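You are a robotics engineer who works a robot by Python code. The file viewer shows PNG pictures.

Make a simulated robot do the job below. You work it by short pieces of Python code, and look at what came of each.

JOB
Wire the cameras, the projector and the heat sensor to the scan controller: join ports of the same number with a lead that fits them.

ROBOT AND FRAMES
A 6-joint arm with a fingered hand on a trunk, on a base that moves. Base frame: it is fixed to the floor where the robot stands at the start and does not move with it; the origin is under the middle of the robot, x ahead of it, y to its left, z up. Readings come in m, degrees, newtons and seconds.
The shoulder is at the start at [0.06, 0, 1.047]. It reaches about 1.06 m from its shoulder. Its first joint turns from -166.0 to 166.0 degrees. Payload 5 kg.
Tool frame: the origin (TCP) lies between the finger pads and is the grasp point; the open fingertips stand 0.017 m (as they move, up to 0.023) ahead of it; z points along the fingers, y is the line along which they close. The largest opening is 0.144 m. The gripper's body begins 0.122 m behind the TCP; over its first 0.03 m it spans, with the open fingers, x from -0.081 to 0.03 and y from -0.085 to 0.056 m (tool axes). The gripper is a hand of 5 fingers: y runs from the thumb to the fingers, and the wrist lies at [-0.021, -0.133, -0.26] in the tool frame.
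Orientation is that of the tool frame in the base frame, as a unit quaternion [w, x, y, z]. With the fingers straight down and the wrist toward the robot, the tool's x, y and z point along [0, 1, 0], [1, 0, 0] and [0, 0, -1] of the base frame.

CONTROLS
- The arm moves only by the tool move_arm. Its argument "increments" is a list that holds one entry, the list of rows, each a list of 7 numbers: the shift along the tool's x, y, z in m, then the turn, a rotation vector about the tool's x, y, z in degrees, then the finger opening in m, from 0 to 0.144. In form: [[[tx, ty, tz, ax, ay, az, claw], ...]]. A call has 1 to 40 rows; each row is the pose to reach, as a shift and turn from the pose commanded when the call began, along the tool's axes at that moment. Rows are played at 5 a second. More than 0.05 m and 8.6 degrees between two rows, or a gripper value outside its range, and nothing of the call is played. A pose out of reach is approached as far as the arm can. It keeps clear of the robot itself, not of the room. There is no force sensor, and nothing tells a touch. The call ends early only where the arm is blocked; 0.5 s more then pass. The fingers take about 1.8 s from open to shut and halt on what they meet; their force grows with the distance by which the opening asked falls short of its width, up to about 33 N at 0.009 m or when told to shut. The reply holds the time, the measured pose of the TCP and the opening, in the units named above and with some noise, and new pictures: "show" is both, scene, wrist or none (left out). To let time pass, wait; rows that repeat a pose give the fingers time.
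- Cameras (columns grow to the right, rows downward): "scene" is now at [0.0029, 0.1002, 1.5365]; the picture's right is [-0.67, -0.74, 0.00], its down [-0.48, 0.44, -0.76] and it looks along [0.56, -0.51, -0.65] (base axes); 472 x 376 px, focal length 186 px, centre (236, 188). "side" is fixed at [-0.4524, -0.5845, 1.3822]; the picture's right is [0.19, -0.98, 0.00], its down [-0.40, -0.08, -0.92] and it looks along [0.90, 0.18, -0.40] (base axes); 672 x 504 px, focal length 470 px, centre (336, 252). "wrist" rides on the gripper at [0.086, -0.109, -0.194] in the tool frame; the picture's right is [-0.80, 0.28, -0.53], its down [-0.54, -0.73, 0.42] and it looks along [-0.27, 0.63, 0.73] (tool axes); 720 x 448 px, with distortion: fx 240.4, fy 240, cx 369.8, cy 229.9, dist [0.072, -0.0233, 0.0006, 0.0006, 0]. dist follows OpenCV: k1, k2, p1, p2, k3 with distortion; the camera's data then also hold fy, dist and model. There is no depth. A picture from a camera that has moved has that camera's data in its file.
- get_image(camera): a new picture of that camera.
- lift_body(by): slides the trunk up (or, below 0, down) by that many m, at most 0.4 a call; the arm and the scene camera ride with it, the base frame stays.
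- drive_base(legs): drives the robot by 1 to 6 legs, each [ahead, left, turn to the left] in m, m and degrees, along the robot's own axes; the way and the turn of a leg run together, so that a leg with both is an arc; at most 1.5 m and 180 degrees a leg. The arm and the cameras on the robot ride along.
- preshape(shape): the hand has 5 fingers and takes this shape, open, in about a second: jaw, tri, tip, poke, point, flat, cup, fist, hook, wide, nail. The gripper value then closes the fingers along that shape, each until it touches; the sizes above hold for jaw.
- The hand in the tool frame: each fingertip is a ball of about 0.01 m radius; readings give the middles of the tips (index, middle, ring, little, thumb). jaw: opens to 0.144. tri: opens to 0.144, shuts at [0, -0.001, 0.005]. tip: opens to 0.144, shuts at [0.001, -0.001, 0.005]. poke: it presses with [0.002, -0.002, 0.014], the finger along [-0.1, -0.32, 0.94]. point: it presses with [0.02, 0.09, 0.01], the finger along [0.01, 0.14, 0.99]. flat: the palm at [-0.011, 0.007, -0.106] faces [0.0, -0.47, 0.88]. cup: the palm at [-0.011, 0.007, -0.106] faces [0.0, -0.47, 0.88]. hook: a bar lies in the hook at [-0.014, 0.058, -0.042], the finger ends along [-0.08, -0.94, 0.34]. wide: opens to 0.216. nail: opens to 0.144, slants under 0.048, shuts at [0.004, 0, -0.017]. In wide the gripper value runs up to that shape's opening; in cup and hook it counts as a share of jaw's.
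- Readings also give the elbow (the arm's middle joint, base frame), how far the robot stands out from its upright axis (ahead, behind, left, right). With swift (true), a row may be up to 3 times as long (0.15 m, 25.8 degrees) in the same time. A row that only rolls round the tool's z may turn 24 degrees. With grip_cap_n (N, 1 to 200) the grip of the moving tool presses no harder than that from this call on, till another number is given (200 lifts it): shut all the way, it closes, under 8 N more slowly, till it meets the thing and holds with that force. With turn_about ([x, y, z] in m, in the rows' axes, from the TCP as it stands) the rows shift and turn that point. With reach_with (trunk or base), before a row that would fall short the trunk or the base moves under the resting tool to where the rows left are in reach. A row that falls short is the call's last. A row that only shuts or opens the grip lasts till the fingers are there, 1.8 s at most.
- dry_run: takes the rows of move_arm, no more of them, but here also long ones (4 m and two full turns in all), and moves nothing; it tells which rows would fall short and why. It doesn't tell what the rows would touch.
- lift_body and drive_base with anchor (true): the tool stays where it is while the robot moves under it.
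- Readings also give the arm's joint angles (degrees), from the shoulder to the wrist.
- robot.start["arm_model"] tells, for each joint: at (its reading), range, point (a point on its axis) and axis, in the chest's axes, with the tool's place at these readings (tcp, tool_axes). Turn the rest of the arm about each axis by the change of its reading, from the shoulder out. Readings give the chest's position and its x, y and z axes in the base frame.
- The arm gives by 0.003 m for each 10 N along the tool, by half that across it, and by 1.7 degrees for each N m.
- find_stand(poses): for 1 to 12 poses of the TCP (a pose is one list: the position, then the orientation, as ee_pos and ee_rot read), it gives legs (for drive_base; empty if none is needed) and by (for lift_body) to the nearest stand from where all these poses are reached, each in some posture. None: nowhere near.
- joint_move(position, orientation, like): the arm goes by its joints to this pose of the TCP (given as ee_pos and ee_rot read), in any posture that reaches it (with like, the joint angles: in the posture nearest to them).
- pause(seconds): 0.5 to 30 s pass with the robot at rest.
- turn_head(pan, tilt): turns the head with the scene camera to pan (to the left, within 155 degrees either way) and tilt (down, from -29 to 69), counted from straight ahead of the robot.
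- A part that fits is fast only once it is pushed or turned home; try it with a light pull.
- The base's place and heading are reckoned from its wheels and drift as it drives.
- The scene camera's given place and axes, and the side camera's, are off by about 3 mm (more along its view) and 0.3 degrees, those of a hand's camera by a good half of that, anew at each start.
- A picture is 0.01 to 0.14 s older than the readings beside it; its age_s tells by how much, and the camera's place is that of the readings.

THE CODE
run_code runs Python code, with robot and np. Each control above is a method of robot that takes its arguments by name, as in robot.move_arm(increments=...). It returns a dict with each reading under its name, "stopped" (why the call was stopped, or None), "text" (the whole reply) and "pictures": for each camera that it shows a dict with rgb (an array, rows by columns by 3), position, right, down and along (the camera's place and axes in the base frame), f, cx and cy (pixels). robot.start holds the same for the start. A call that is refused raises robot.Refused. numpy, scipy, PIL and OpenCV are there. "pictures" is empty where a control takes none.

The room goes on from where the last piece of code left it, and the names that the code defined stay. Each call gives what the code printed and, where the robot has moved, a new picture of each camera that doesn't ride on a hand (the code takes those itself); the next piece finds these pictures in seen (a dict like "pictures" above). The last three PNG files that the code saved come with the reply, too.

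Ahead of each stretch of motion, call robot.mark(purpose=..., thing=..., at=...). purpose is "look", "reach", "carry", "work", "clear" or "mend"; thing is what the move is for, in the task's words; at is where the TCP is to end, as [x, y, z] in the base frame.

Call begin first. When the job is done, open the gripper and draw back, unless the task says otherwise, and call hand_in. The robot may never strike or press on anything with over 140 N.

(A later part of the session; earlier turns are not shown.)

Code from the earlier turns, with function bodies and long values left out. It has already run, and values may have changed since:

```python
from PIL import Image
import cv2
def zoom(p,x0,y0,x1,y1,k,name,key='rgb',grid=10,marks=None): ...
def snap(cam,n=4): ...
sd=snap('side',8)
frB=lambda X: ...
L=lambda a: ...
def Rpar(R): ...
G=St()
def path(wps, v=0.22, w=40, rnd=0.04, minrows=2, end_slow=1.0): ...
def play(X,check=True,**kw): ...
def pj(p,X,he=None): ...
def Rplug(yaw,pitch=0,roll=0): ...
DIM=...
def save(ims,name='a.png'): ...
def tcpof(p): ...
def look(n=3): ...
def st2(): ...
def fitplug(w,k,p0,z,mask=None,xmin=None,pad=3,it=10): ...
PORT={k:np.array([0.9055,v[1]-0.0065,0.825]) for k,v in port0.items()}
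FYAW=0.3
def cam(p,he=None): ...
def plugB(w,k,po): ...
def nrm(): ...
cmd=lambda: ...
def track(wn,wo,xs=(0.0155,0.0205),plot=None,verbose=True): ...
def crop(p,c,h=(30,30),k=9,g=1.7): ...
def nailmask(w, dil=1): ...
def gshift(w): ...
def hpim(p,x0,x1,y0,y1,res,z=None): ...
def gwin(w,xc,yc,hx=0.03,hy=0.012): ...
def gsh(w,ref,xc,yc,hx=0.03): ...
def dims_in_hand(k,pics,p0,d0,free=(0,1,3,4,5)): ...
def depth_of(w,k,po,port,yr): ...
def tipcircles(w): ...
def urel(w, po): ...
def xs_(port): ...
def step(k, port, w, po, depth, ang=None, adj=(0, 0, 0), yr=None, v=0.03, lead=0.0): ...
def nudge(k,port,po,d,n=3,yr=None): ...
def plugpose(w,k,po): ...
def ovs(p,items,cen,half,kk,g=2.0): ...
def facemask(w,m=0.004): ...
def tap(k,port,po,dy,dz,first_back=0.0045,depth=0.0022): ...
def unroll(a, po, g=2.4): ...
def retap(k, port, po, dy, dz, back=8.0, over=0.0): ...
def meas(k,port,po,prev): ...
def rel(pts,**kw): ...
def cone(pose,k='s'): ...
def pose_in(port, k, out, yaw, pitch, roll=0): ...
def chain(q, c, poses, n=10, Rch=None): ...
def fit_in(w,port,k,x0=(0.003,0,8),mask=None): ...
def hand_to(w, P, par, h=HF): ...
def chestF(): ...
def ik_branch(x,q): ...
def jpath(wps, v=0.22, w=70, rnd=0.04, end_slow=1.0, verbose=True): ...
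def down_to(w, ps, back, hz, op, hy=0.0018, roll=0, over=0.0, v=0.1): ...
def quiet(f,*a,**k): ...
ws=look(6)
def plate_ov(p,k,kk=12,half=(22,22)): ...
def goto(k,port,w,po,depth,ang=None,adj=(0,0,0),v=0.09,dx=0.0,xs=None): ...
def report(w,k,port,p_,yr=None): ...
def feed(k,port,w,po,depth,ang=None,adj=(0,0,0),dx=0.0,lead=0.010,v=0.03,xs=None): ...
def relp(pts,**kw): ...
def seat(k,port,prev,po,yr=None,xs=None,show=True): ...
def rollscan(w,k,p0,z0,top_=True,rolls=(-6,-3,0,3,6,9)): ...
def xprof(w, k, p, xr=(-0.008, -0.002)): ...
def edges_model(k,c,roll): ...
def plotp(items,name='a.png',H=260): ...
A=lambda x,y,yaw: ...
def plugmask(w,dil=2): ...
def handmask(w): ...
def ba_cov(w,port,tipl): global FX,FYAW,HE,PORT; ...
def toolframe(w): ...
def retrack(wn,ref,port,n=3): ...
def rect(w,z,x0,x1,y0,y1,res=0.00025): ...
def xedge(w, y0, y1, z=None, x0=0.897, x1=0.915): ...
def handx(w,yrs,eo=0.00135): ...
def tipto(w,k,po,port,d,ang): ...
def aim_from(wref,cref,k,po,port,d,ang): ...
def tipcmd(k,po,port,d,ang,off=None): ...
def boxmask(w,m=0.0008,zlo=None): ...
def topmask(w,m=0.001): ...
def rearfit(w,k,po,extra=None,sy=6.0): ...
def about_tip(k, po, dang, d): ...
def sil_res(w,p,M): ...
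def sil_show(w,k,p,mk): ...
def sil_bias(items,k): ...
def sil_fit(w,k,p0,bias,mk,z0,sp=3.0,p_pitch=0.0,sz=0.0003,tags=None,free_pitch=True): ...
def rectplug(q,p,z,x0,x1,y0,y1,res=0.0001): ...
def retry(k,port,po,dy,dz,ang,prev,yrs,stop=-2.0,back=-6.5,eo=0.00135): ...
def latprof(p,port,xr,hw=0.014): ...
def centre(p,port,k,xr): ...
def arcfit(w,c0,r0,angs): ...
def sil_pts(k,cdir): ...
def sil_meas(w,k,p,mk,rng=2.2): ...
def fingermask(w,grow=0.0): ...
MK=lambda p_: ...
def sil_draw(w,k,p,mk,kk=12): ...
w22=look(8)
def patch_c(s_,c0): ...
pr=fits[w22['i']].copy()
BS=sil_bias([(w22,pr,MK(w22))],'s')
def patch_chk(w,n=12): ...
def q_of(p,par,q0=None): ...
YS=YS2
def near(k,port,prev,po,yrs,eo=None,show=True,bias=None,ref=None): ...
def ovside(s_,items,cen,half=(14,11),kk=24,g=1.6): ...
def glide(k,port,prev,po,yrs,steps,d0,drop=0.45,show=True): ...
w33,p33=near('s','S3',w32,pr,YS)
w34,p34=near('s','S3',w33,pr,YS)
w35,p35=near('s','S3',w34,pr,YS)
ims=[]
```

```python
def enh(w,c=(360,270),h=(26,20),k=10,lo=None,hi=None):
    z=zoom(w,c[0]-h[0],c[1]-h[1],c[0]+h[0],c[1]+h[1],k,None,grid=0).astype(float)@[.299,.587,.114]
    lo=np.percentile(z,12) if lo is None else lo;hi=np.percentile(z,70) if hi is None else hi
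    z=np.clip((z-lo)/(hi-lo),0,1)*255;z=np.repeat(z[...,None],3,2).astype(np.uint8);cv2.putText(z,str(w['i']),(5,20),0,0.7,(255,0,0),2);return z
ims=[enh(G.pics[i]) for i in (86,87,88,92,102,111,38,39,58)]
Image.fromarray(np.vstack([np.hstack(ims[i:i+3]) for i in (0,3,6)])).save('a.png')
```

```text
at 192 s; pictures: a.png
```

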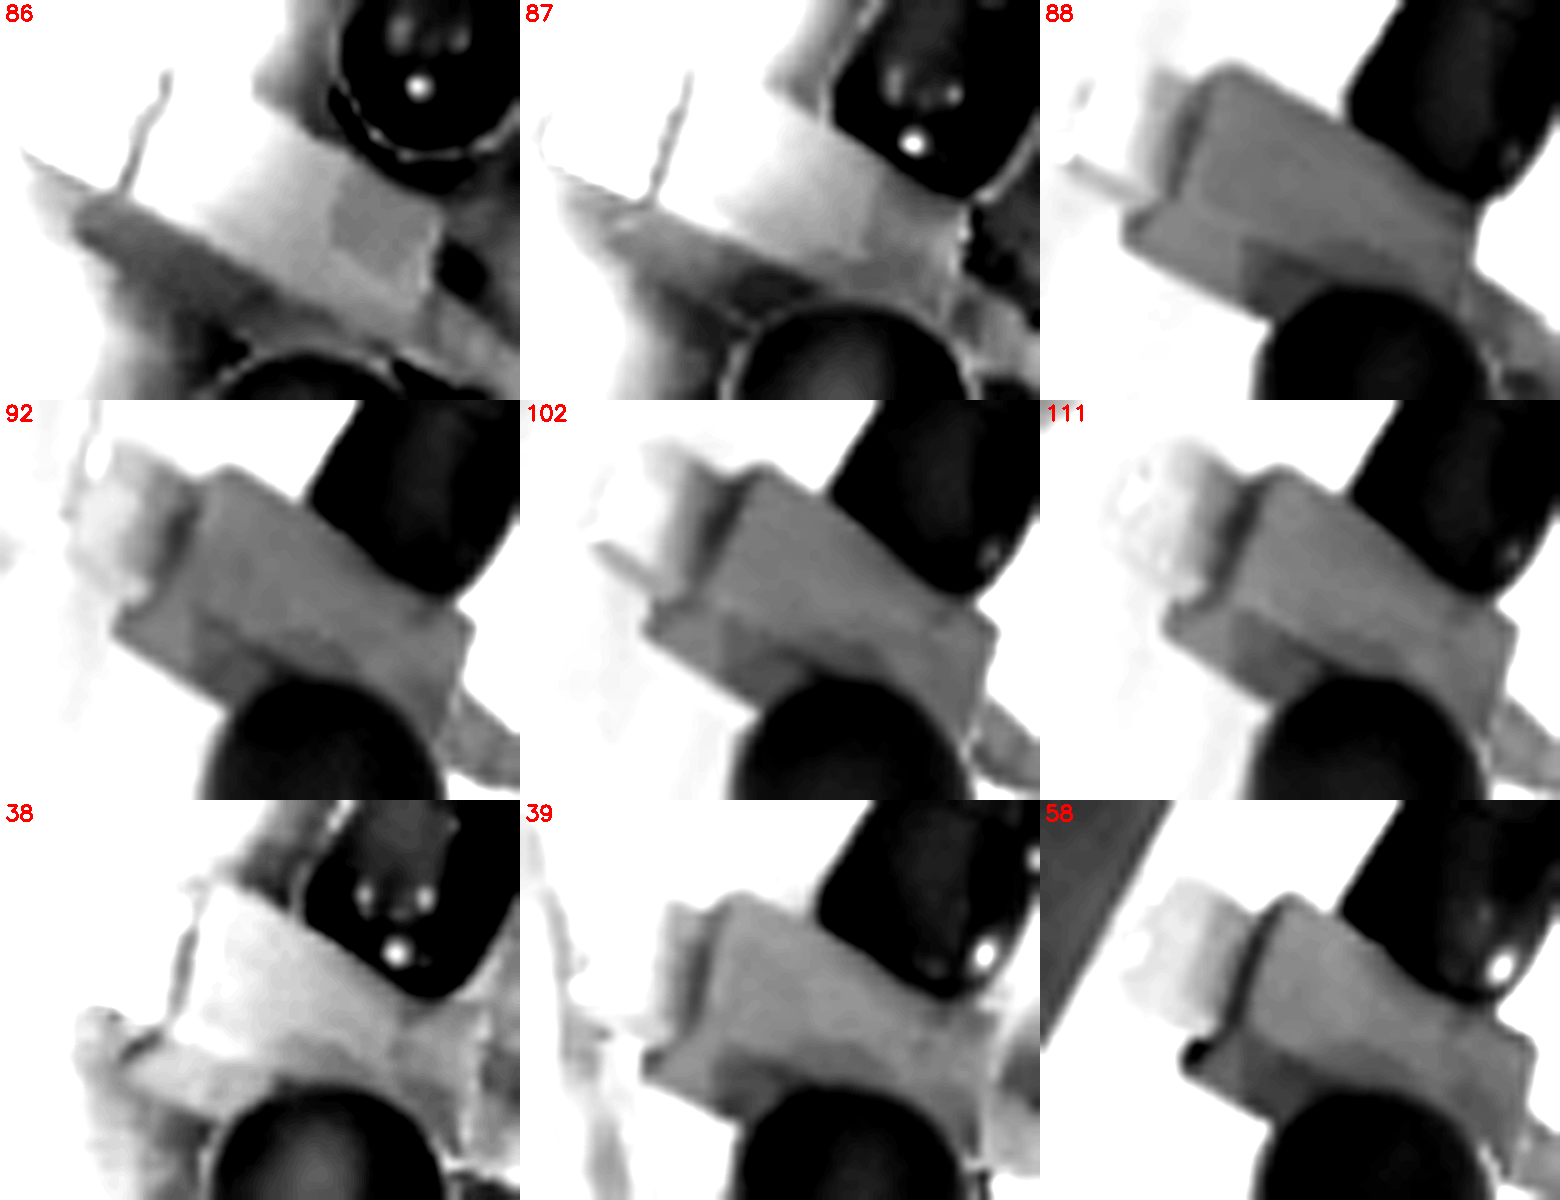

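```python
def xprof(w,p,xr=(-0.008,-0.003),k='s'):
    q=toolframe(w);R=Rplug(*p[3:]);cd=R.T@(cam(q)[0]-p[:3]);u=np.array([0,cd[1],cd[2]]);u/=np.linalg.norm(u);s=np.array([0,u[2],-u[1]])
    t=np.arange(-0.014,0.01401,0.0001);X=np.array([[np.array([x,0,0])+a*s for a in t] for x in np.linspace(*xr,11)])@R.T+p[:3]
    uv=pj(q,X).astype(np.float32);Y=(w['rgb'].astype(np.float32)@np.array([.299,.587,.114],np.float32))
    return t,cv2.remap(Y,uv[...,0],uv[...,1],cv2.INTER_CUBIC).mean(0),np.degrees(np.arctan2(u[1],u[2]))
def plotlines(curves,W=1400,H=700,name='a.png',xl=None):
    im=np.full((H,W,3),255,np.uint8);cols=[(255,0,0),(0,160,0),(0,0,255),(200,0,200),(0,170,170),(200,140,0),(0,0,0),(120,120,120),(255,120,120)]
    x0=min(c[0].min() for c in curves);x1=max(c[0].max() for c in curves);y0=min(c[1].min() for c in curves);y1=max(c[1].max() for c in curves)
    for v in np.arange(np.ceil(x0),x1,xl or 1):
        X=int((v-x0)/(x1-x0)*(W-1));cv2.line(im,(X,0),(X,H),(225,225,225),1);cv2.putText(im,'%g'%v,(X+2,H-5),0,0.4,(0,0,0),1)
    for i,c in enumerate(curves):
        P=np.stack([(c[0]-x0)/(x1-x0)*(W-1),(H-20)-(c[1]-y0)/(y1-y0)*(H-30)],1)
        cv2.polylines(im,[(P*16).astype(np.int32)],False,cols[i%9],2,cv2.LINE_AA,4);cv2.putText(im,str(c[2]),(10,20+20*i),0,0.6,cols[i%9],2)
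    Image.fromarray(im).save(name)
PS={}
for i,p0 in ((86,[0.028,0.0003,0.0124,0,0,0]),(87,[0.027,0.0003,0.0124,3,0,0]),(88,[0.0275,0.0005,0.013,0,0,0]),(92,[0.0237,0.0005,0.013,-2,0,0]),(102,pr),(111,pr),(39,[0.024,0.002,0.013,4,0,0]),(58,[0.0215,0.001,0.013,0,0,0])):
    w=G.pics[i];p=np.array(p0,float)
    if i>87 or i<60:
        R=Rplug(*p[3:]);z0=p[2]-(p[0]-0.004)*R[2,0]/R[0,0]
        for it in range(2): p=quiet(sil_fit,w,'s',p,None,nailmask(w,1),z0,sp=0.01,p_pitch=p[4])
    else: p=fitplug(toolframe(w),'s',p,0.0124,nailmask(w,1))[0]
    PS[i]=p;print(i,p)
cs=[]
for i in PS:
    t,y,a=xprof(G.pics[i],PS[i]);y=y/np.median(y[(t>-0.006)&(t<0.0)]);cs.append((t*1000,np.minimum(y,1.8),'%d %.1f'%(i,a)))
plotlines(cs)
```

```text
86 [ 0.0272  0.0015  0.0124 -1.4139  0.      0.    ]
87 [0.0267 0.0018 0.0124 1.7764 0.     0.    ]
88 [0.0269 0.0031 0.013  3.4609 0.0002 0.    ]
92 [ 0.0238  0.0006  0.013  -1.2476  0.      0.    ]
102 [ 0.023   0.0004  0.0139 -1.003   3.0904  0.    ]
111 [ 0.0231  0.0004  0.0139 -1.1609  3.09    0.    ]
39 [ 0.0226  0.0039  0.013   6.0283 -0.      0.    ]
58 [ 0.0203  0.0022  0.013   0.8807 -0.0002  0.    ]
at 192 s; pictures: a.png
```

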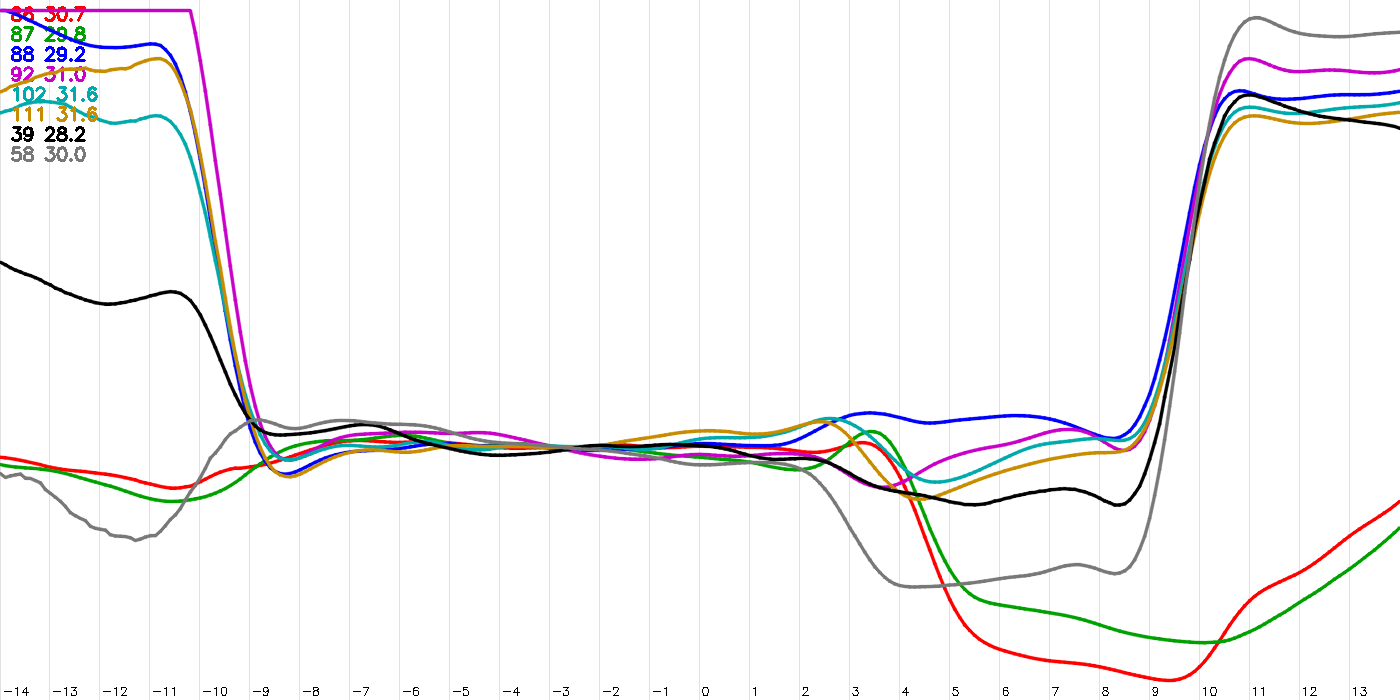

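```python
def rectp(w,p,k='s',xr=(-0.016,0.012),tr=(-0.013,0.013),res=0.00005,rolls=(0,8)):
    q=toolframe(w);R=Rplug(*p[3:]);cd=R.T@(cam(q)[0]-p[:3]);u=np.array([0,cd[1],cd[2]]);u/=np.linalg.norm(u);s=np.array([0,u[2],-u[1]])
    xs=np.arange(xr[1],xr[0],-res);t=np.arange(tr[0],tr[1],res);X=(xs[None,:,None]*np.array([1,0,0])+t[:,None,None]*s)@R.T+p[:3]
    uv=pj(q,X).astype(np.float32);Y=(w['rgb'].astype(np.float32)@np.array([.299,.587,.114],np.float32));z=cv2.remap(Y,uv[...,0],uv[...,1],cv2.INTER_CUBIC)
    lo,hi=np.percentile(z,8),np.percentile(z,85);z=np.repeat((np.clip((z-lo)/(hi-lo),0,1)*255).astype(np.uint8)[...,None],3,2).copy()
    def to(P):
        d=P-cd;lam=-(cd@u)/(d@u);Q=cd+d*lam[:,None];return np.stack([(xr[1]-Q[:,0])/res,(Q@s-tr[0])/res],1)
    d=DIM[k]
    for ro,col in zip(rolls,((255,0,0),(0,255,0))):
        Rr=Rplug(0,0,ro);P=np.array([[-0.016,-d[4],d[5]],[0,-d[4],d[5]],[0,d[4],d[5]],[0,d[4],-d[5]],[-0.016,d[4],-d[5]]])@Rr.T
        cv2.polylines(z,[(to(P)*16).astype(np.int32)],False,col,1,cv2.LINE_AA,4);cv2.polylines(z,[(to(np.array([[0,d[4],d[5]],[-0.016,d[4],d[5]]])@Rr.T)*16).astype(np.int32)],False,col,1,cv2.LINE_AA,4)
    cv2.putText(z,str(w['i']),(5,20),0,0.7,(255,0,255),2);return z
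ims=[rectp(G.pics[i],PS[i]) for i in (86,88,92,111,102,58)]
Image.fromarray(np.vstack([np.hstack(ims[:3]),np.hstack(ims[3:])])).save('a.png')
```

```text
at 192 s; pictures: a.png
```

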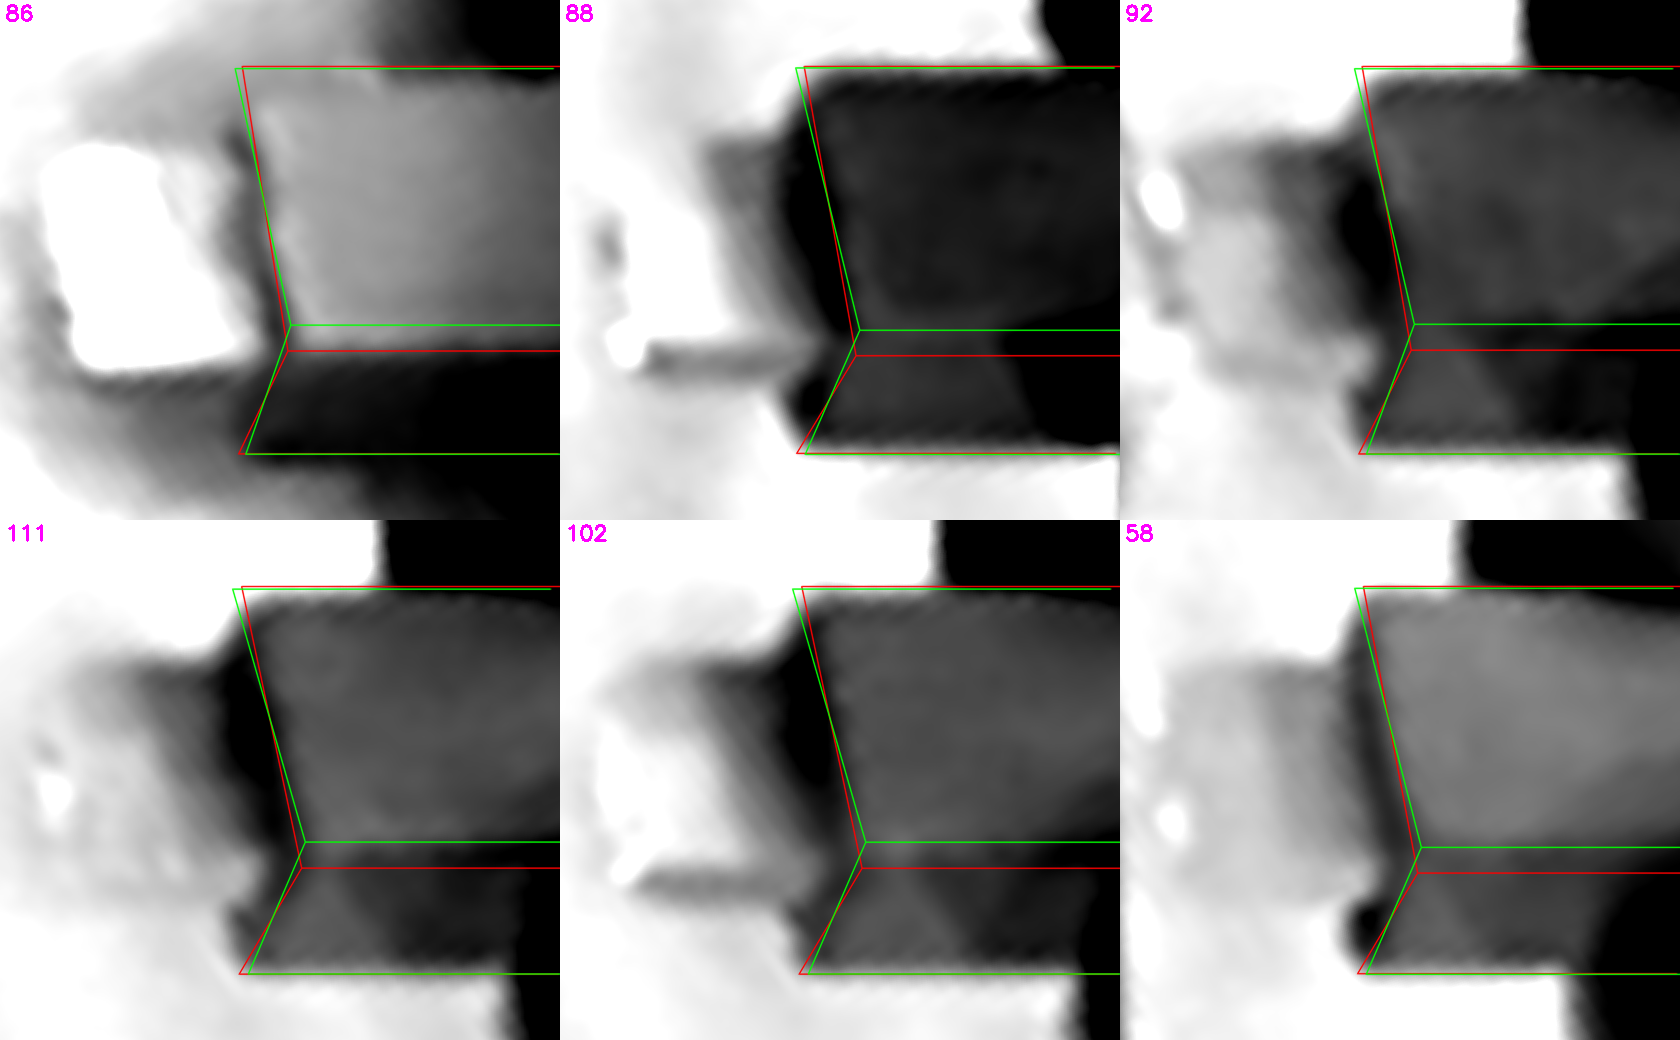

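```python
robot.mark(purpose='mend',thing='grey lead into port 3 of the heat sensor',at=L(frB(G.cp+[-0.028,0,0.004])))
c0=cmd();X1=[np.r_[c0[:3]+np.array(d)/1000,c0[3:],0] for d in ((-0.3,0,1.3),(-0.6,0.2,2.8),(-0.8,0.4,4.0),(-3.0,0.8,4.2))]
play(X1[:3])
pg=pr.copy();pg[5]=6.0;pg[4]=2.0;pg[2]-=0.0004
t_=tipcmd('s',pg,'S3',(-24,0,0),(0,0,0));print(t_,cmd())
play(path([[*(G.cp+[-0.006,0.0005,0]),*G.cpar,0],[*t_,0]],v=0.05,w=15,rnd=0.003))
w36,p36=near('s','S3',w35,pr,YS)
Image.fromarray(np.hstack([rectp(w36,quiet(sil_fit,w36,'s',p36,None,nailmask(w36,1),0.0129,sp=0.01,p_pitch=3)),rectp(w22,PS[111])])).save('b.png')
```

```text
[ 0.849  -0.0261  0.8093  2.4311 -2.4545 -6.1331] [ 0.8767 -0.0301  0.8099  6.4191 -3.3394 -1.449 ]
dev [ 2.1  0.  -0.5] thumb 0.0056 idx 0.0053 open 0.011 hand-cmd [ 1.69 -1.9  -0.13] edges [-0.36  0.    0.07]
plug change [ 0.07  0.06 -1.25] >> tip [-23.49  -0.96   0.92] [-0.9  1.  -6.6] if unmoved [-23.55  -0.83   0.91]
at 195 s; pictures: scene, side, a.png, b.png
```

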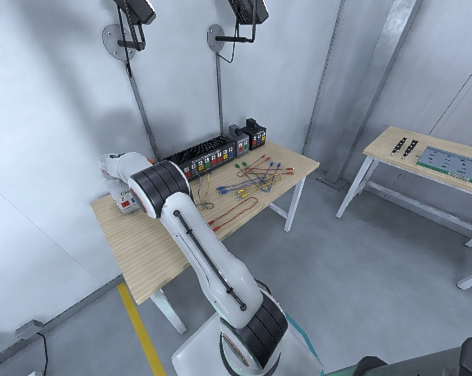

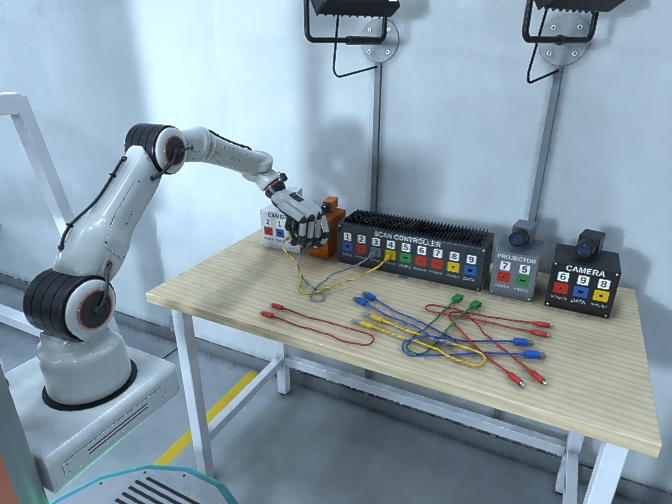

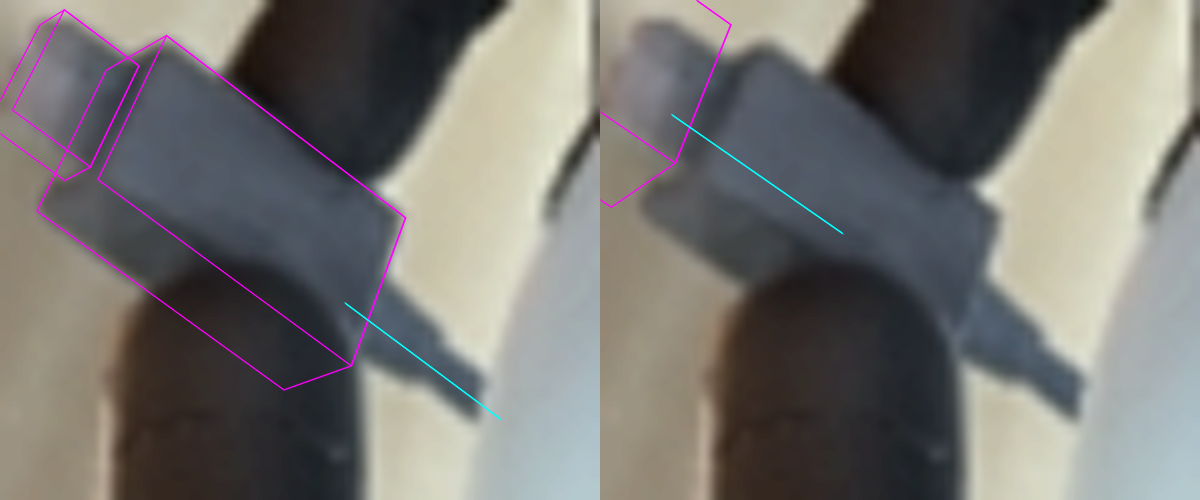

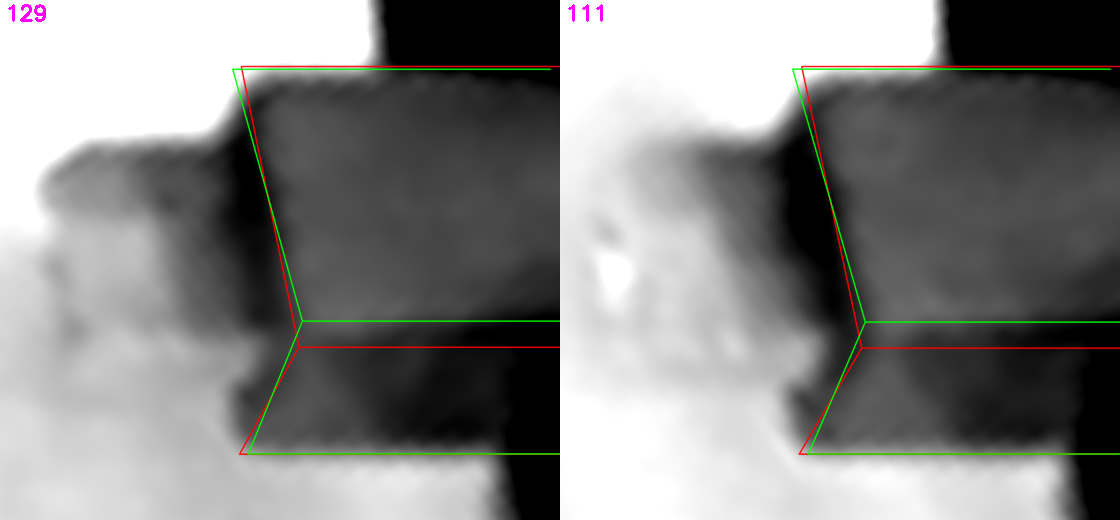

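```python
w36b=look(10);w36b['corr']=w36['corr'].copy();track(w36b,ws,xs=xs_('S3'))
z0=0.0129
for w in (w36,w36b):
    p_=sil_fit(w,'s',p36,BS,MK(w),z0,sp=5,p_pitch=4)
    print(urel(w,p_)[0])
for i in (88,92,102,111):
    w=G.pics[i];p_=sil_fit(w,'s',PS[i],BS,MK(w) if i!=88 else nailmask(w,1),z0,sp=5,p_pitch=2);print(i,urel(w,p_)[0])
w=G.pics[87];print('87',urel(w,PS[87])[0])
patch_chk(w36b,16)
s_=snap('side',20);s_['corr']=sd['corr'].copy();p_=sil_fit(w36b,'s',p36,BS,MK(w36b),z0,sp=5,p_pitch=4);p_[5]=4.5
pB=plugpose(w36b,'s',p_);print(pB)
def ovs_y(s_,items,cen,half=(12,10),kk=28):
    q=dict(s_);Y=(s_['rgb'].astype(float)@[.299,.587,.114]);q['rgb']=np.repeat(np.clip(Y*1.3,0,255).astype(np.uint8)[...,None],3,2);return ovside(q,items,cen,half,kk,1.6)
save(ovs_y(s_,[('s',pB)],pj(s_,pB[:3]-[0.03,0,0])),'a.png')
```

```text
track n 19 dy,dz mm [0.   0.04] roll -0.003 last [ 0.   -0.01 -0.07] tip sig mm [0.24 0.2 ] rms deg 0.062 angles [20. 63.]
sil [23.07  0.27 14.02] [-3.31  3.36] tip [31.85 -0.24 14.54] n 28 sig [0.05 0.12 0.36 0.56] rms 0.6
0.010287465578029509
sil [23.08  0.28 14.04] [-3.28  3.42] tip [31.86 -0.22 14.57] n 28 sig [0.05 0.12 0.36 0.56] rms 0.55
0.010259305759136278
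sil [26.79  2.93 13.12] [2.78 0.54] tip [35.59  3.35 13.2 ] n 21 sig [0.09 0.23 0.6  1.01] rms 0.78
88 0.010022178831073508
sil [23.62  0.32 12.8 ] [-2.46 -0.3 ] tip [32.42 -0.06 12.75] n 27 sig [0.06 0.16 0.47 0.76] rms 0.67
92 0.010308911342273686
sil [22.88  0.34 14.21] [-1.62  3.97] tip [31.66  0.09 14.82] n 28 sig [0.06 0.12 0.34 0.54] rms 0.35
102 0.010061999758628898
sil [23.    0.16 13.93] [-2.22  3.09] tip [31.79 -0.18 14.4 ] n 28 sig [0.05 0.11 0.33 0.53] rms 0.01
111 0.010073465106781199
87 0.01140770035037586
patch [-0.18  0.01] 72
sil [23.08  0.28 14.04] [-3.28  3.42] tip [31.86 -0.22 14.57] n 28 sig [0.05 0.12 0.36 0.56] rms 0.55
[ 0.8742 -0.0253  0.8222 -0.6183  1.3323 -2.058 ]
at 195 s; pictures: a.png
```

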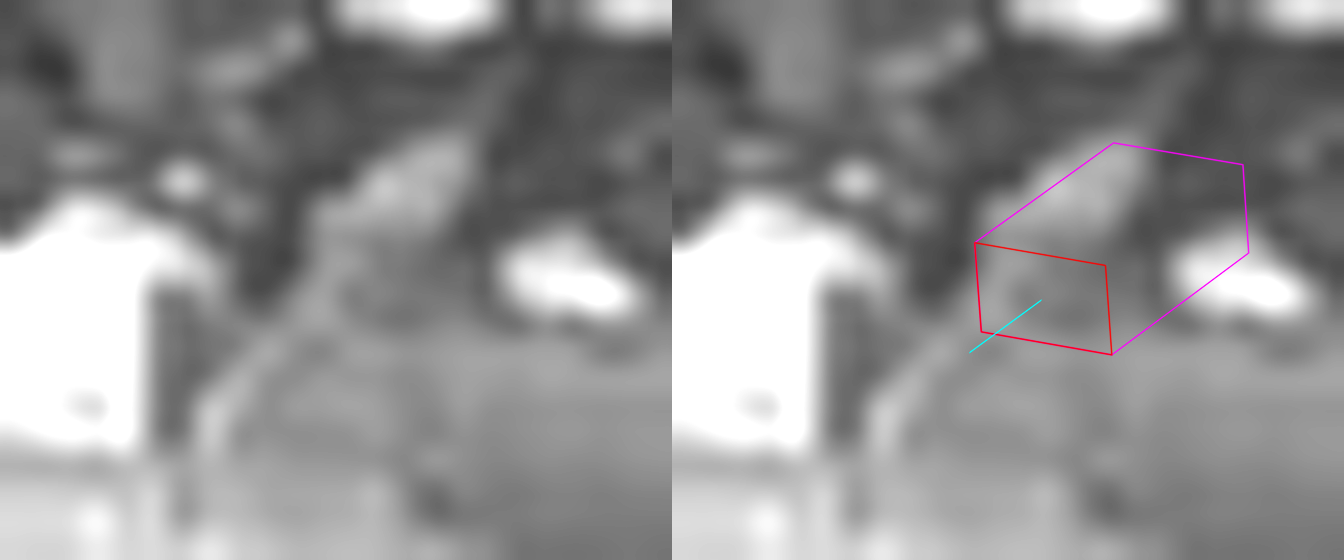

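```python
def lum(p): return p['rgb'].astype(float)@[.299,.587,.114]
def edgecols(s_,pose,k='s'):
    d=DIM[k];R=Rplug(*pose[3:]);E=pj(s_,np.array([[-d[3],d[4],d[5]],[0,d[4],d[5]],[-d[3],-d[4],d[5]],[-d[3],d[4],-d[5]]])@R.T+pose[:3]);print('rear-left-top, front-left-top, rear-right-top, rear-left-bottom',E.round(2).tolist())
    x0,y0=int(E[0,0])-3,int(E[1,1])-3;Y=lum(s_)[y0:y0+13,x0:x0+13];print('     '+' '.join('%3d'%x for x in range(x0,x0+13)))
    for j,r in enumerate(Y): print('%3d: '%(y0+j)+' '.join('%3d'%v for v in r))
edgecols(s_,pB);edgecols(s_,np.r_[PORT['C3'],FYAW,1,0])
```

```text
rear-left-top, front-left-top, rear-right-top, rear-left-bottom [[305.29, 245.15], [310.26, 241.59], [309.97, 245.96], [305.53, 248.33]]
     302 303 304 305 306 307 308 309 310 311 312 313 314
238:  37  42  47  62  29  32  38  55  64  45  31  27  24
239:  56  65  51  33  25  26  27  29  29  28  35  35  25
240:  46  44  28  29  31  27  32  34  32  36  40  28  25
241:  43  54  36  32  35  31  31  35  41  47  38  26  25
242:  36  43  43  33  32  30  41  62  76  66  31  27  31
243:  58  40  33  27  28  39  83  80  75  59  34  35  30
244:  42  56  39  27  60  73  78  74  72  40  30  30  33
245:  41  36  30  30  59  62  56  56  48  30  31  46  66
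246:  78  40  27  31  62  67  53  48  42  41  44  99 111
247:  69  40  30  53  69  53  54  49  48  45  42  84 114
248:  52  53  52  63  70  60  51  47  53  56  46  47  65
249:  46  55  72  61  56  67  67  62  64  68  68  67  70
250:  53  76  64  59  65  65  64  59  62  69  68  67  72
rear-left-top, front-left-top, rear-right-top, rear-left-bottom [[368.67, 253.08], [372.58, 249.27], [373.89, 254.11], [368.59, 256.35]]
     365 366 367 368 369 370 371 372 373 374 375 376 377
246:  64  56  48  48  44  46  46  43  42  48  60  70  67
247:  61  55  47  47  44  64  86  92  89  75  55  35  32
248:  61  54  48  48  45  63  83  85  83  79  80  84  86
249:  60  53  47  44  45  62  77  80  77  76  75  76  77
250:  59  53  45  44  41  54  75  77  78  78  78  79  69
251:  58  51  43  42  45  68  84  82  82  81  81  78  56
252:  58  50  42  44  73  86  89  87  87  87  76  57  54
253:  59  51  44  48  81  90  97  92  96  92  66  57  56
254:  48  47  43  48  84  83  79  77  90  74  65  59  69
255:  45  45  40  66 119  91  77  70  87  74  71  70  73
256:  46  38  39  79 111  88  69  72  88  68  59  57  83
257:  76  63  62 102  85  63  77  71  70  37  32  37  45
258:  96 118 110  68  56  82  56  50  44  37  42  39  40
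at 195 s; pictures: none, as the robot has not moved
```

```python
p_=sil_fit(w36b,'s',p36,BS,MK(w36b),0.0129,sp=0.01,p_pitch=3.8)
co=cam(toolframe(w36b))[0];d_=(co-(p_[:3]-[0.005,0,0]));pq=p_.copy();pq[:3]+=d_/d_[2]*0.002;pq[5]=4.5;print(pq)
BS=sil_bias([(w36b,pq,MK(w36b)),(w36,pq,MK(w36))],'s');print(np.round(list(BS.values()),2))
print((plugB(w36b,'s',pq)[0]-PORT['S3'])*1000,plugB(w36b,'s',pq)[1])
OFF=np.array([0.0016,-0.0016,-0.0005])
t_=tipcmd('s',pq,'S3',(-2.2,0.1,0),(2,0,0));print(t_,cmd())
robot.mark(purpose='work',thing='grey lead into port 3 of the heat sensor',at=L(frB(t_[:3])))
m_=t_.copy();m_[:3]-=0.008*nrm()
play(path([[*m_,0],[*t_,0]],v=0.03,w=12,rnd=0.003))
w37,p37=near('s','S3',w36b,pq,YS)
```

```text
sil [23.07  0.35 14.17] [-3.04  3.8 ] tip [31.84 -0.11 14.75] n 28 sig [0.06 0.05 0.11 0.01] rms 0.53
[ 0.0238  0.0015  0.0162 -3.0445  3.7999  4.5   ]
[ 0.06 -0.02 -0.04 -0.17 -0.21 -0.29 -0.36 -0.31 -0.32  0.1   0.04 -0.18 -0.23 -0.22 -0.24 -0.18 -0.29 -0.27  0.27 -0.52 -0.74 -1.21  0.4   0.34  0.3   0.27  0.29  0.08 -0.52]
[-22.7236   0.7195   3.1125] [-0.3449  1.688  -2.0506]
[ 0.8694 -0.0281  0.8074  5.2433 -4.2559 -4.5072] [ 0.849  -0.0261  0.8093  2.4311 -2.4545 -6.1331]
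dev [ 2.   0.1 -1.5] thumb 0.0036 idx 0.0053 open 0.0109 hand-cmd [ 0.97 -2.14 -0.87] edges [ 0.59  0.   -0.24]
plug change [-0.15  0.29  0.63] >> tip [-2.95 -0.13 -0.53] [ 2.7 -0.2 -0.4] if unmoved [-2.76 -0.5  -0.5 ]
at 196 s; pictures: scene, side, a.png
```

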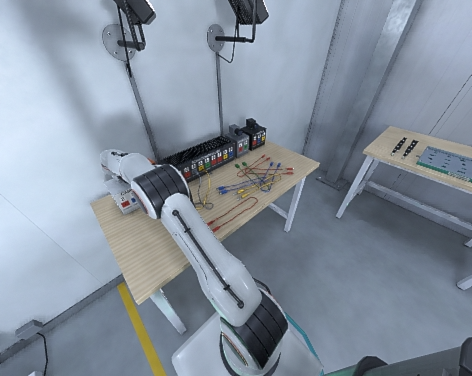

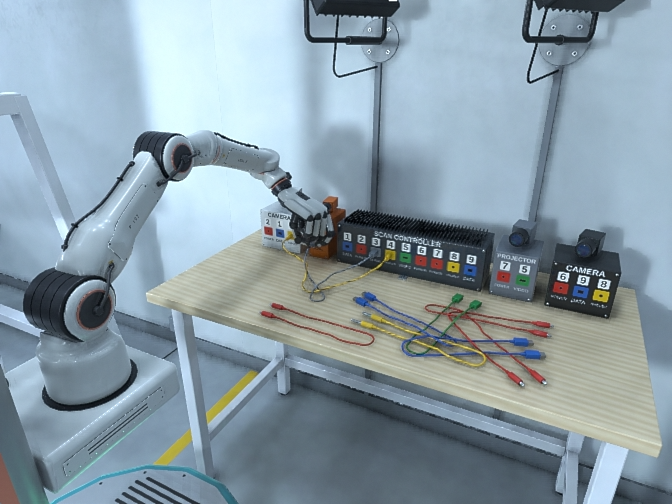

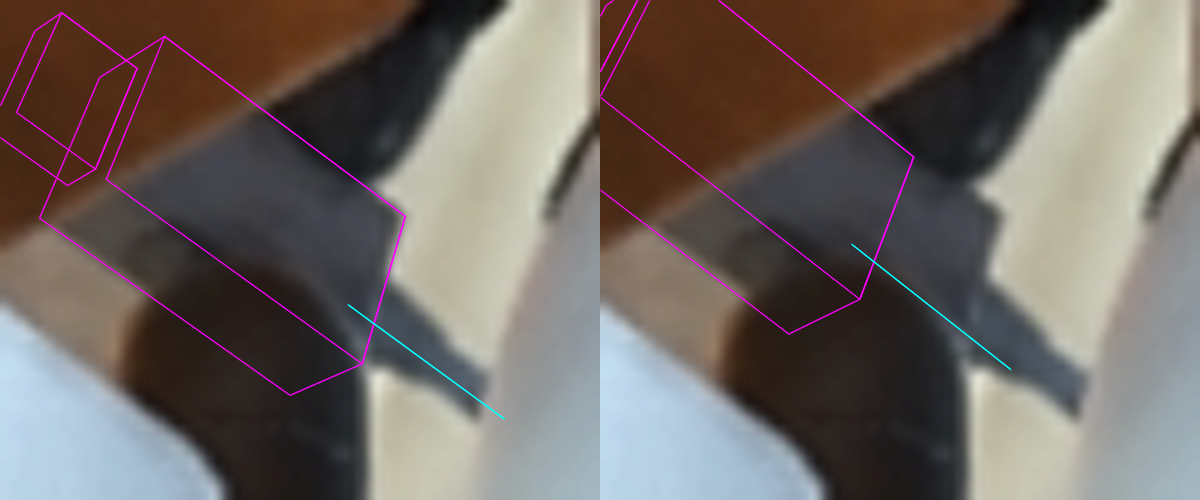

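```python
relp([(1.3,0.2,0.3),(2.7,0.3,0.4),(4.0,0.3,0.4),(5.0,0.3,0.4)])
w38,p38=near('s','S3',w37,pq,YS)
```

```text
dev [ 1.2 -0.5 -1.2] thumb 0.0025 idx 0.0044 open 0.011 hand-cmd [ 0.22 -2.55 -0.42] edges [ 0.1   0.   -0.01]
plug change [-1.37  1.51  4.82] >> tip [-0.09  1.49  0.22] [ 6.9 -0.5  0. ] if unmoved [ 1.47 -0.62  0.4 ]
at 198 s; pictures: scene, side, a.png
```

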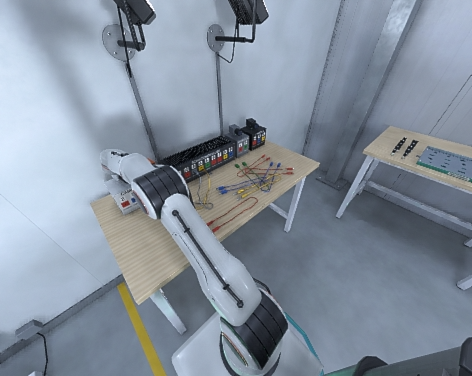

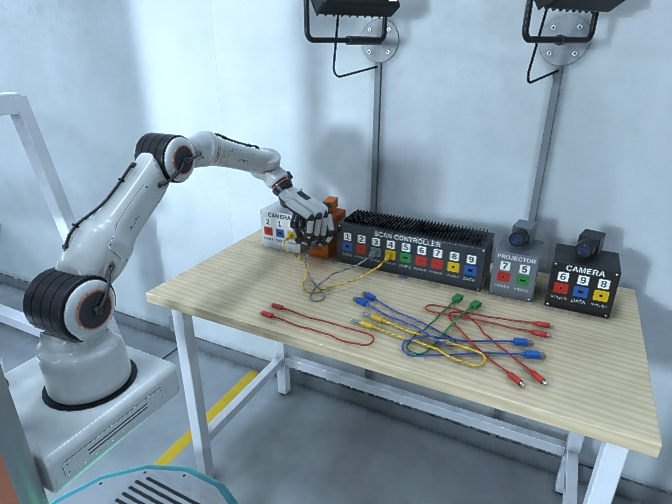

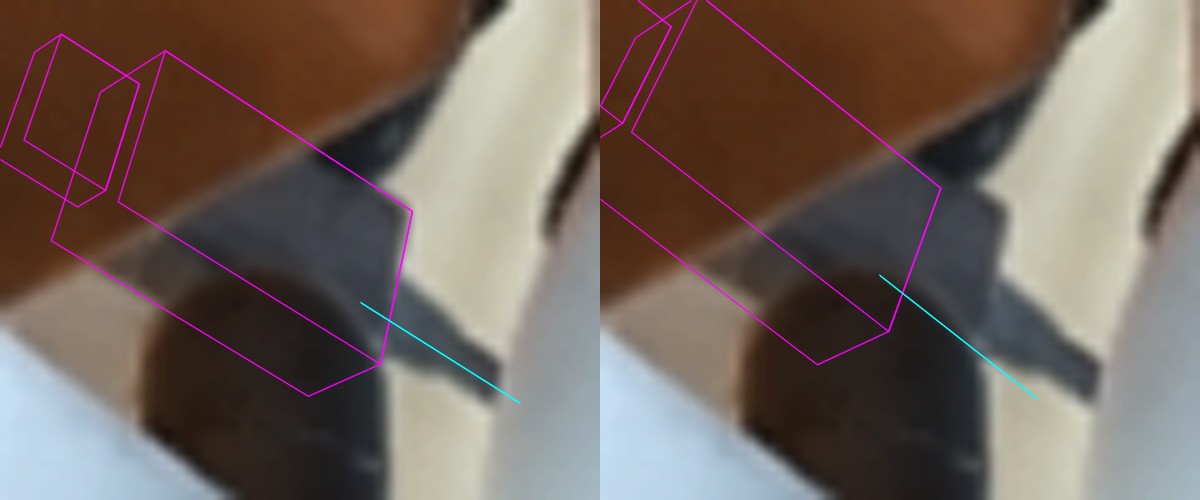

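```python
robot.mark(purpose='mend',thing='grey lead into port 3 of the heat sensor',at=L(frB(G.cp+[0,-0.003,0])))
w39b,p39=glide('s','S3',w38,pq,YS,[(-0.6,-1.4,0),(0.1,-1.2,0),(0.2,-1.2,0)],-0.1,drop=0.6)
```

```text
dev [ 1.9  0.6 -0.9] thumb 0.0025 idx 0.0044 open 0.011 hand-cmd [ 0.75 -1.46 -0.39] edges [ 0.16  0.   -0.09]
plug change [-1.55  1.55  5.07] >> tip [-0.35  1.25  0.26] [ 7.1 -0.5  0.1] if unmoved [ 1.4  -0.93  0.44]
dev [ 0.8  1.1 -0.7] thumb 0.0025 idx 0.0044 open 0.011 hand-cmd [ 0.99 -0.63 -0.11] edges [ 0.22  0.   -0.11]
plug change [-1.56  1.97  5.95] >> tip [-0.1   1.45  0.55] [ 8.  -0.5  0.1] if unmoved [ 1.71 -1.27  0.78]
dev [ 1.4  1.2 -1.1] thumb 0.0025 idx 0.0044 open 0.0105 hand-cmd [ 0.88 -1.2  -0.57] edges [-0.13  0.04  0.  ]
plug change [-1.01  2.15  6.51] >> tip [ 0.52 -0.03  0.09] [ 8.6 -0.5  0.2] if unmoved [ 1.81 -3.07  0.34]
dropped or free
at 200 s; pictures: scene, side, a.png
```

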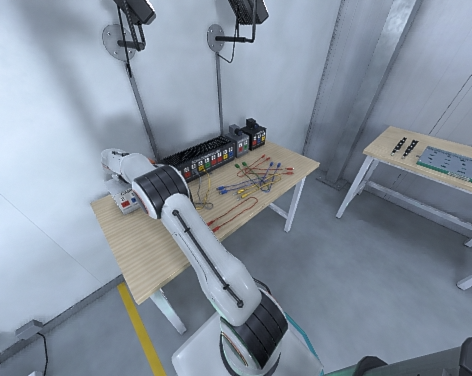

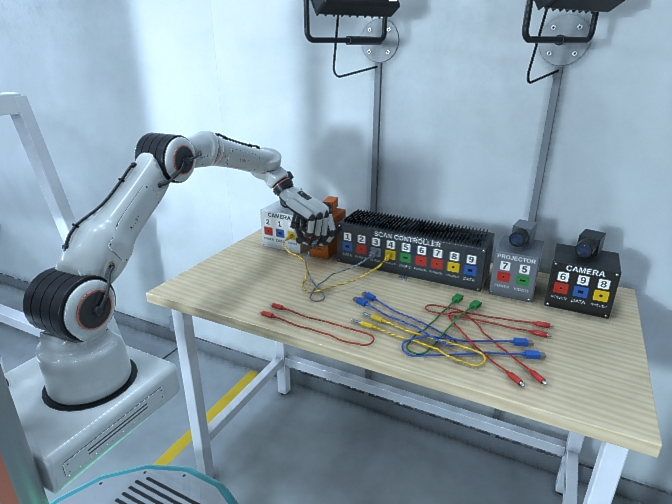

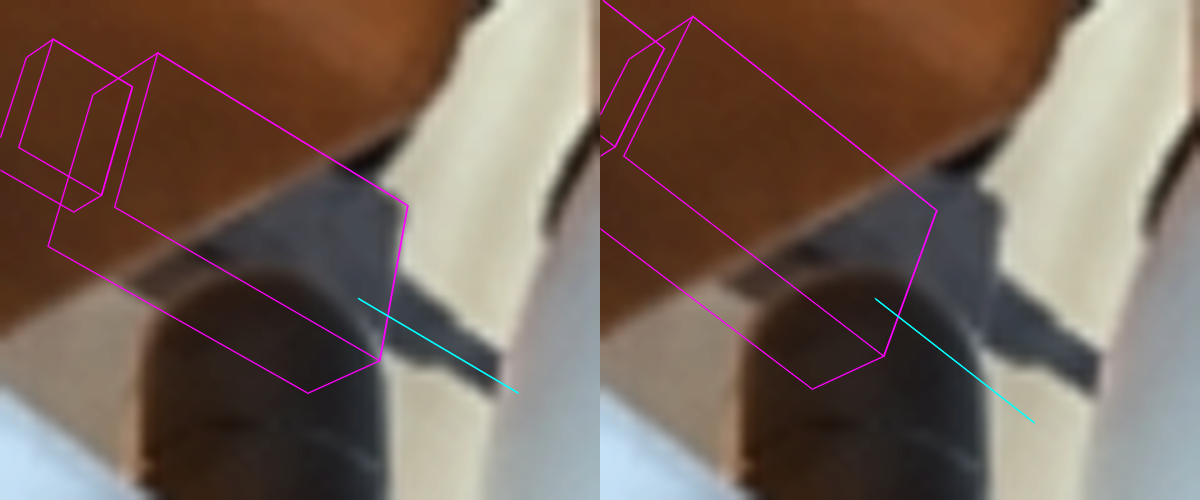

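```python
robot.mark(purpose='work',thing='grey lead into port 3 of the heat sensor',at=L(frB(G.cp+0.004*nrm())))
relp([(1.0,0.1,0),(2.0,0.5,0),(3.2,1.0,0)])
w40,p40=near('s','S3',w39b,pq,YS)
```

```text
dev [-0.2 -0.9 -2.1] thumb 0.0006 idx 0.0044 open 0.0101 hand-cmd [-0.68 -2.72 -0.72] edges [-0.23  0.13  0.  ]
plug change [-2.29  3.55  9.85] >> tip [ 0.71  1.22 -0.3 ] [11.8 -0.9  0.5] if unmoved [ 3.49 -3.6   0.08]
at 201 s; pictures: scene, side, a.png
```

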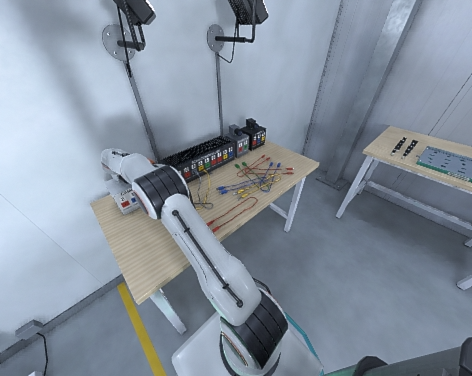

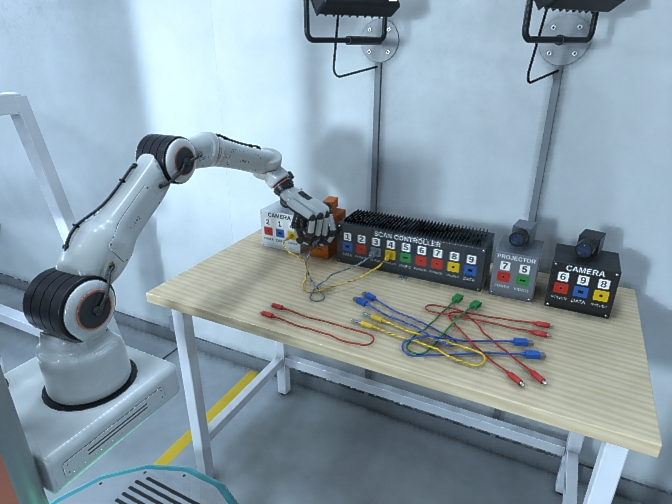

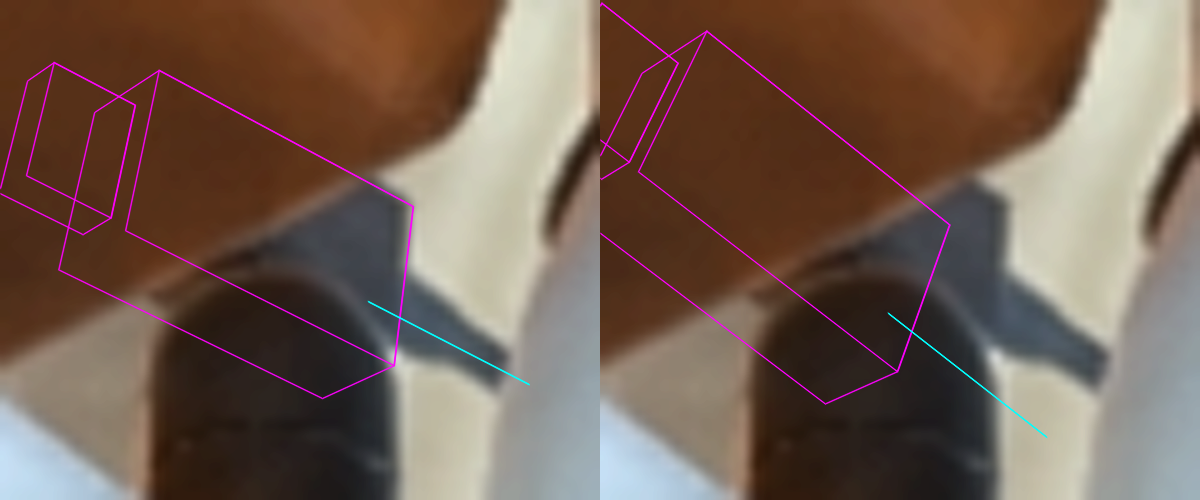

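```python
relp([(-0.7,0.8,0,-0.5,0,0),(-1.6,1.9,0,-1.0,0,0),(-2.4,3.0,0.1,-1.6,0,0),(-2.6,3.8,0.1,-2,0,0)])
w41,p41=near('s','S3',w40,pq,YS)
```

```text
dev [ 0.2 -1.4 -0.2] thumb 0.0037 idx 0.0039 open 0.01 hand-cmd [ 0.38 -2.31 -1.12] edges [-0.28  0.    0.09]
plug change [-0.39 -0.34 -0.58] >> tip [ 1.61 -0.82  0.04] [-0.1  0.3 -0.2] if unmoved [ 1.98 -0.37  0.01]
at 202 s; pictures: scene, side, a.png
```

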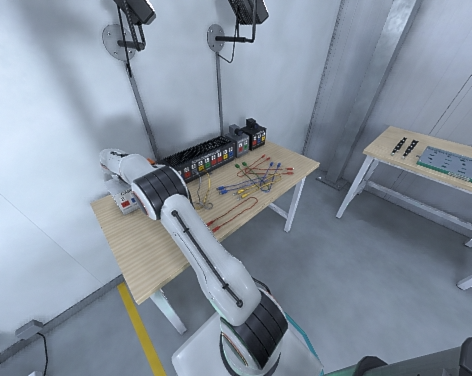

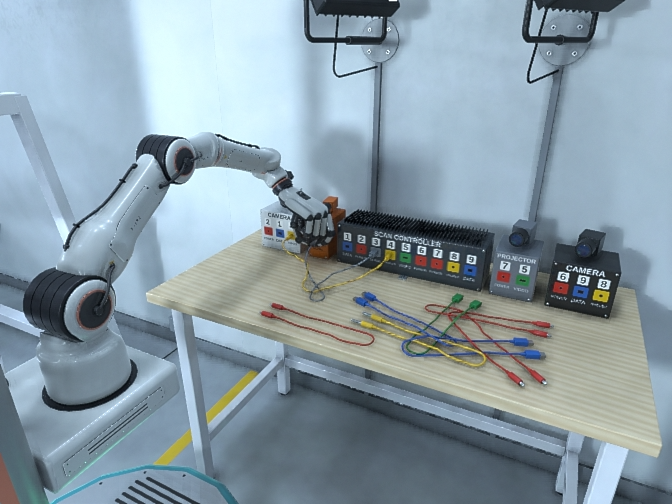

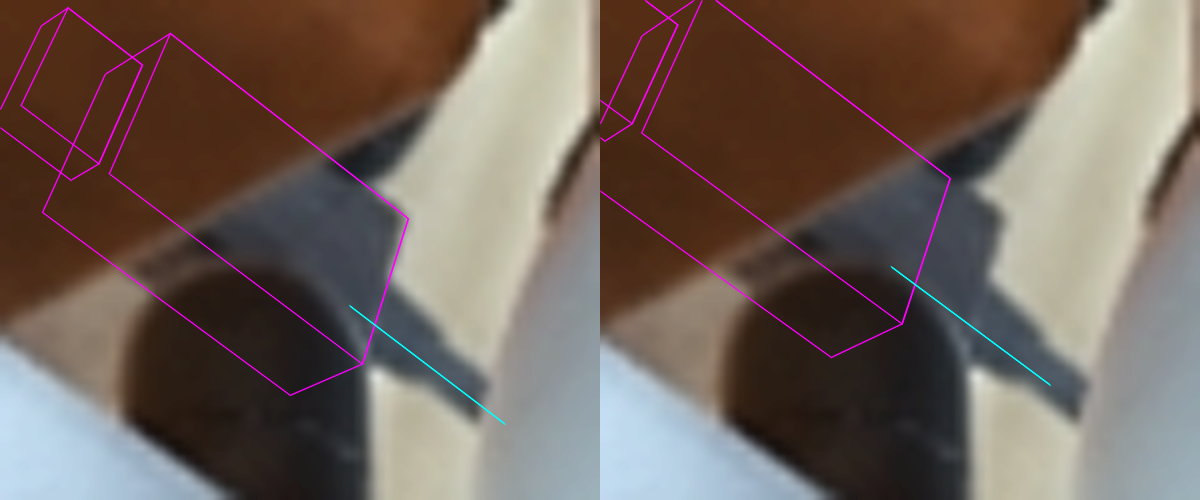

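```python
relp([(1.3,0,0.1),(2.6,0.1,0.2),(3.8,0.2,0.3),(4.8,0.4,0.3)])
w42,p42=near('s','S3',w41,pq,YS)
```

```text
dev [-0.4 -1.  -1.4] thumb 0.0032 idx 0.0039 open 0.01 hand-cmd [-1.34 -2.27 -1.21] edges [  0.02   0.   -11.5 ]
plug change [-1.56 -0.32  0.11] >> tip [ 3.54 -0.52  0.24] [ 0.2  0.2 -0. ] if unmoved [ 5.08 -0.13  0.22]
at 203 s; pictures: scene, side, a.png
```

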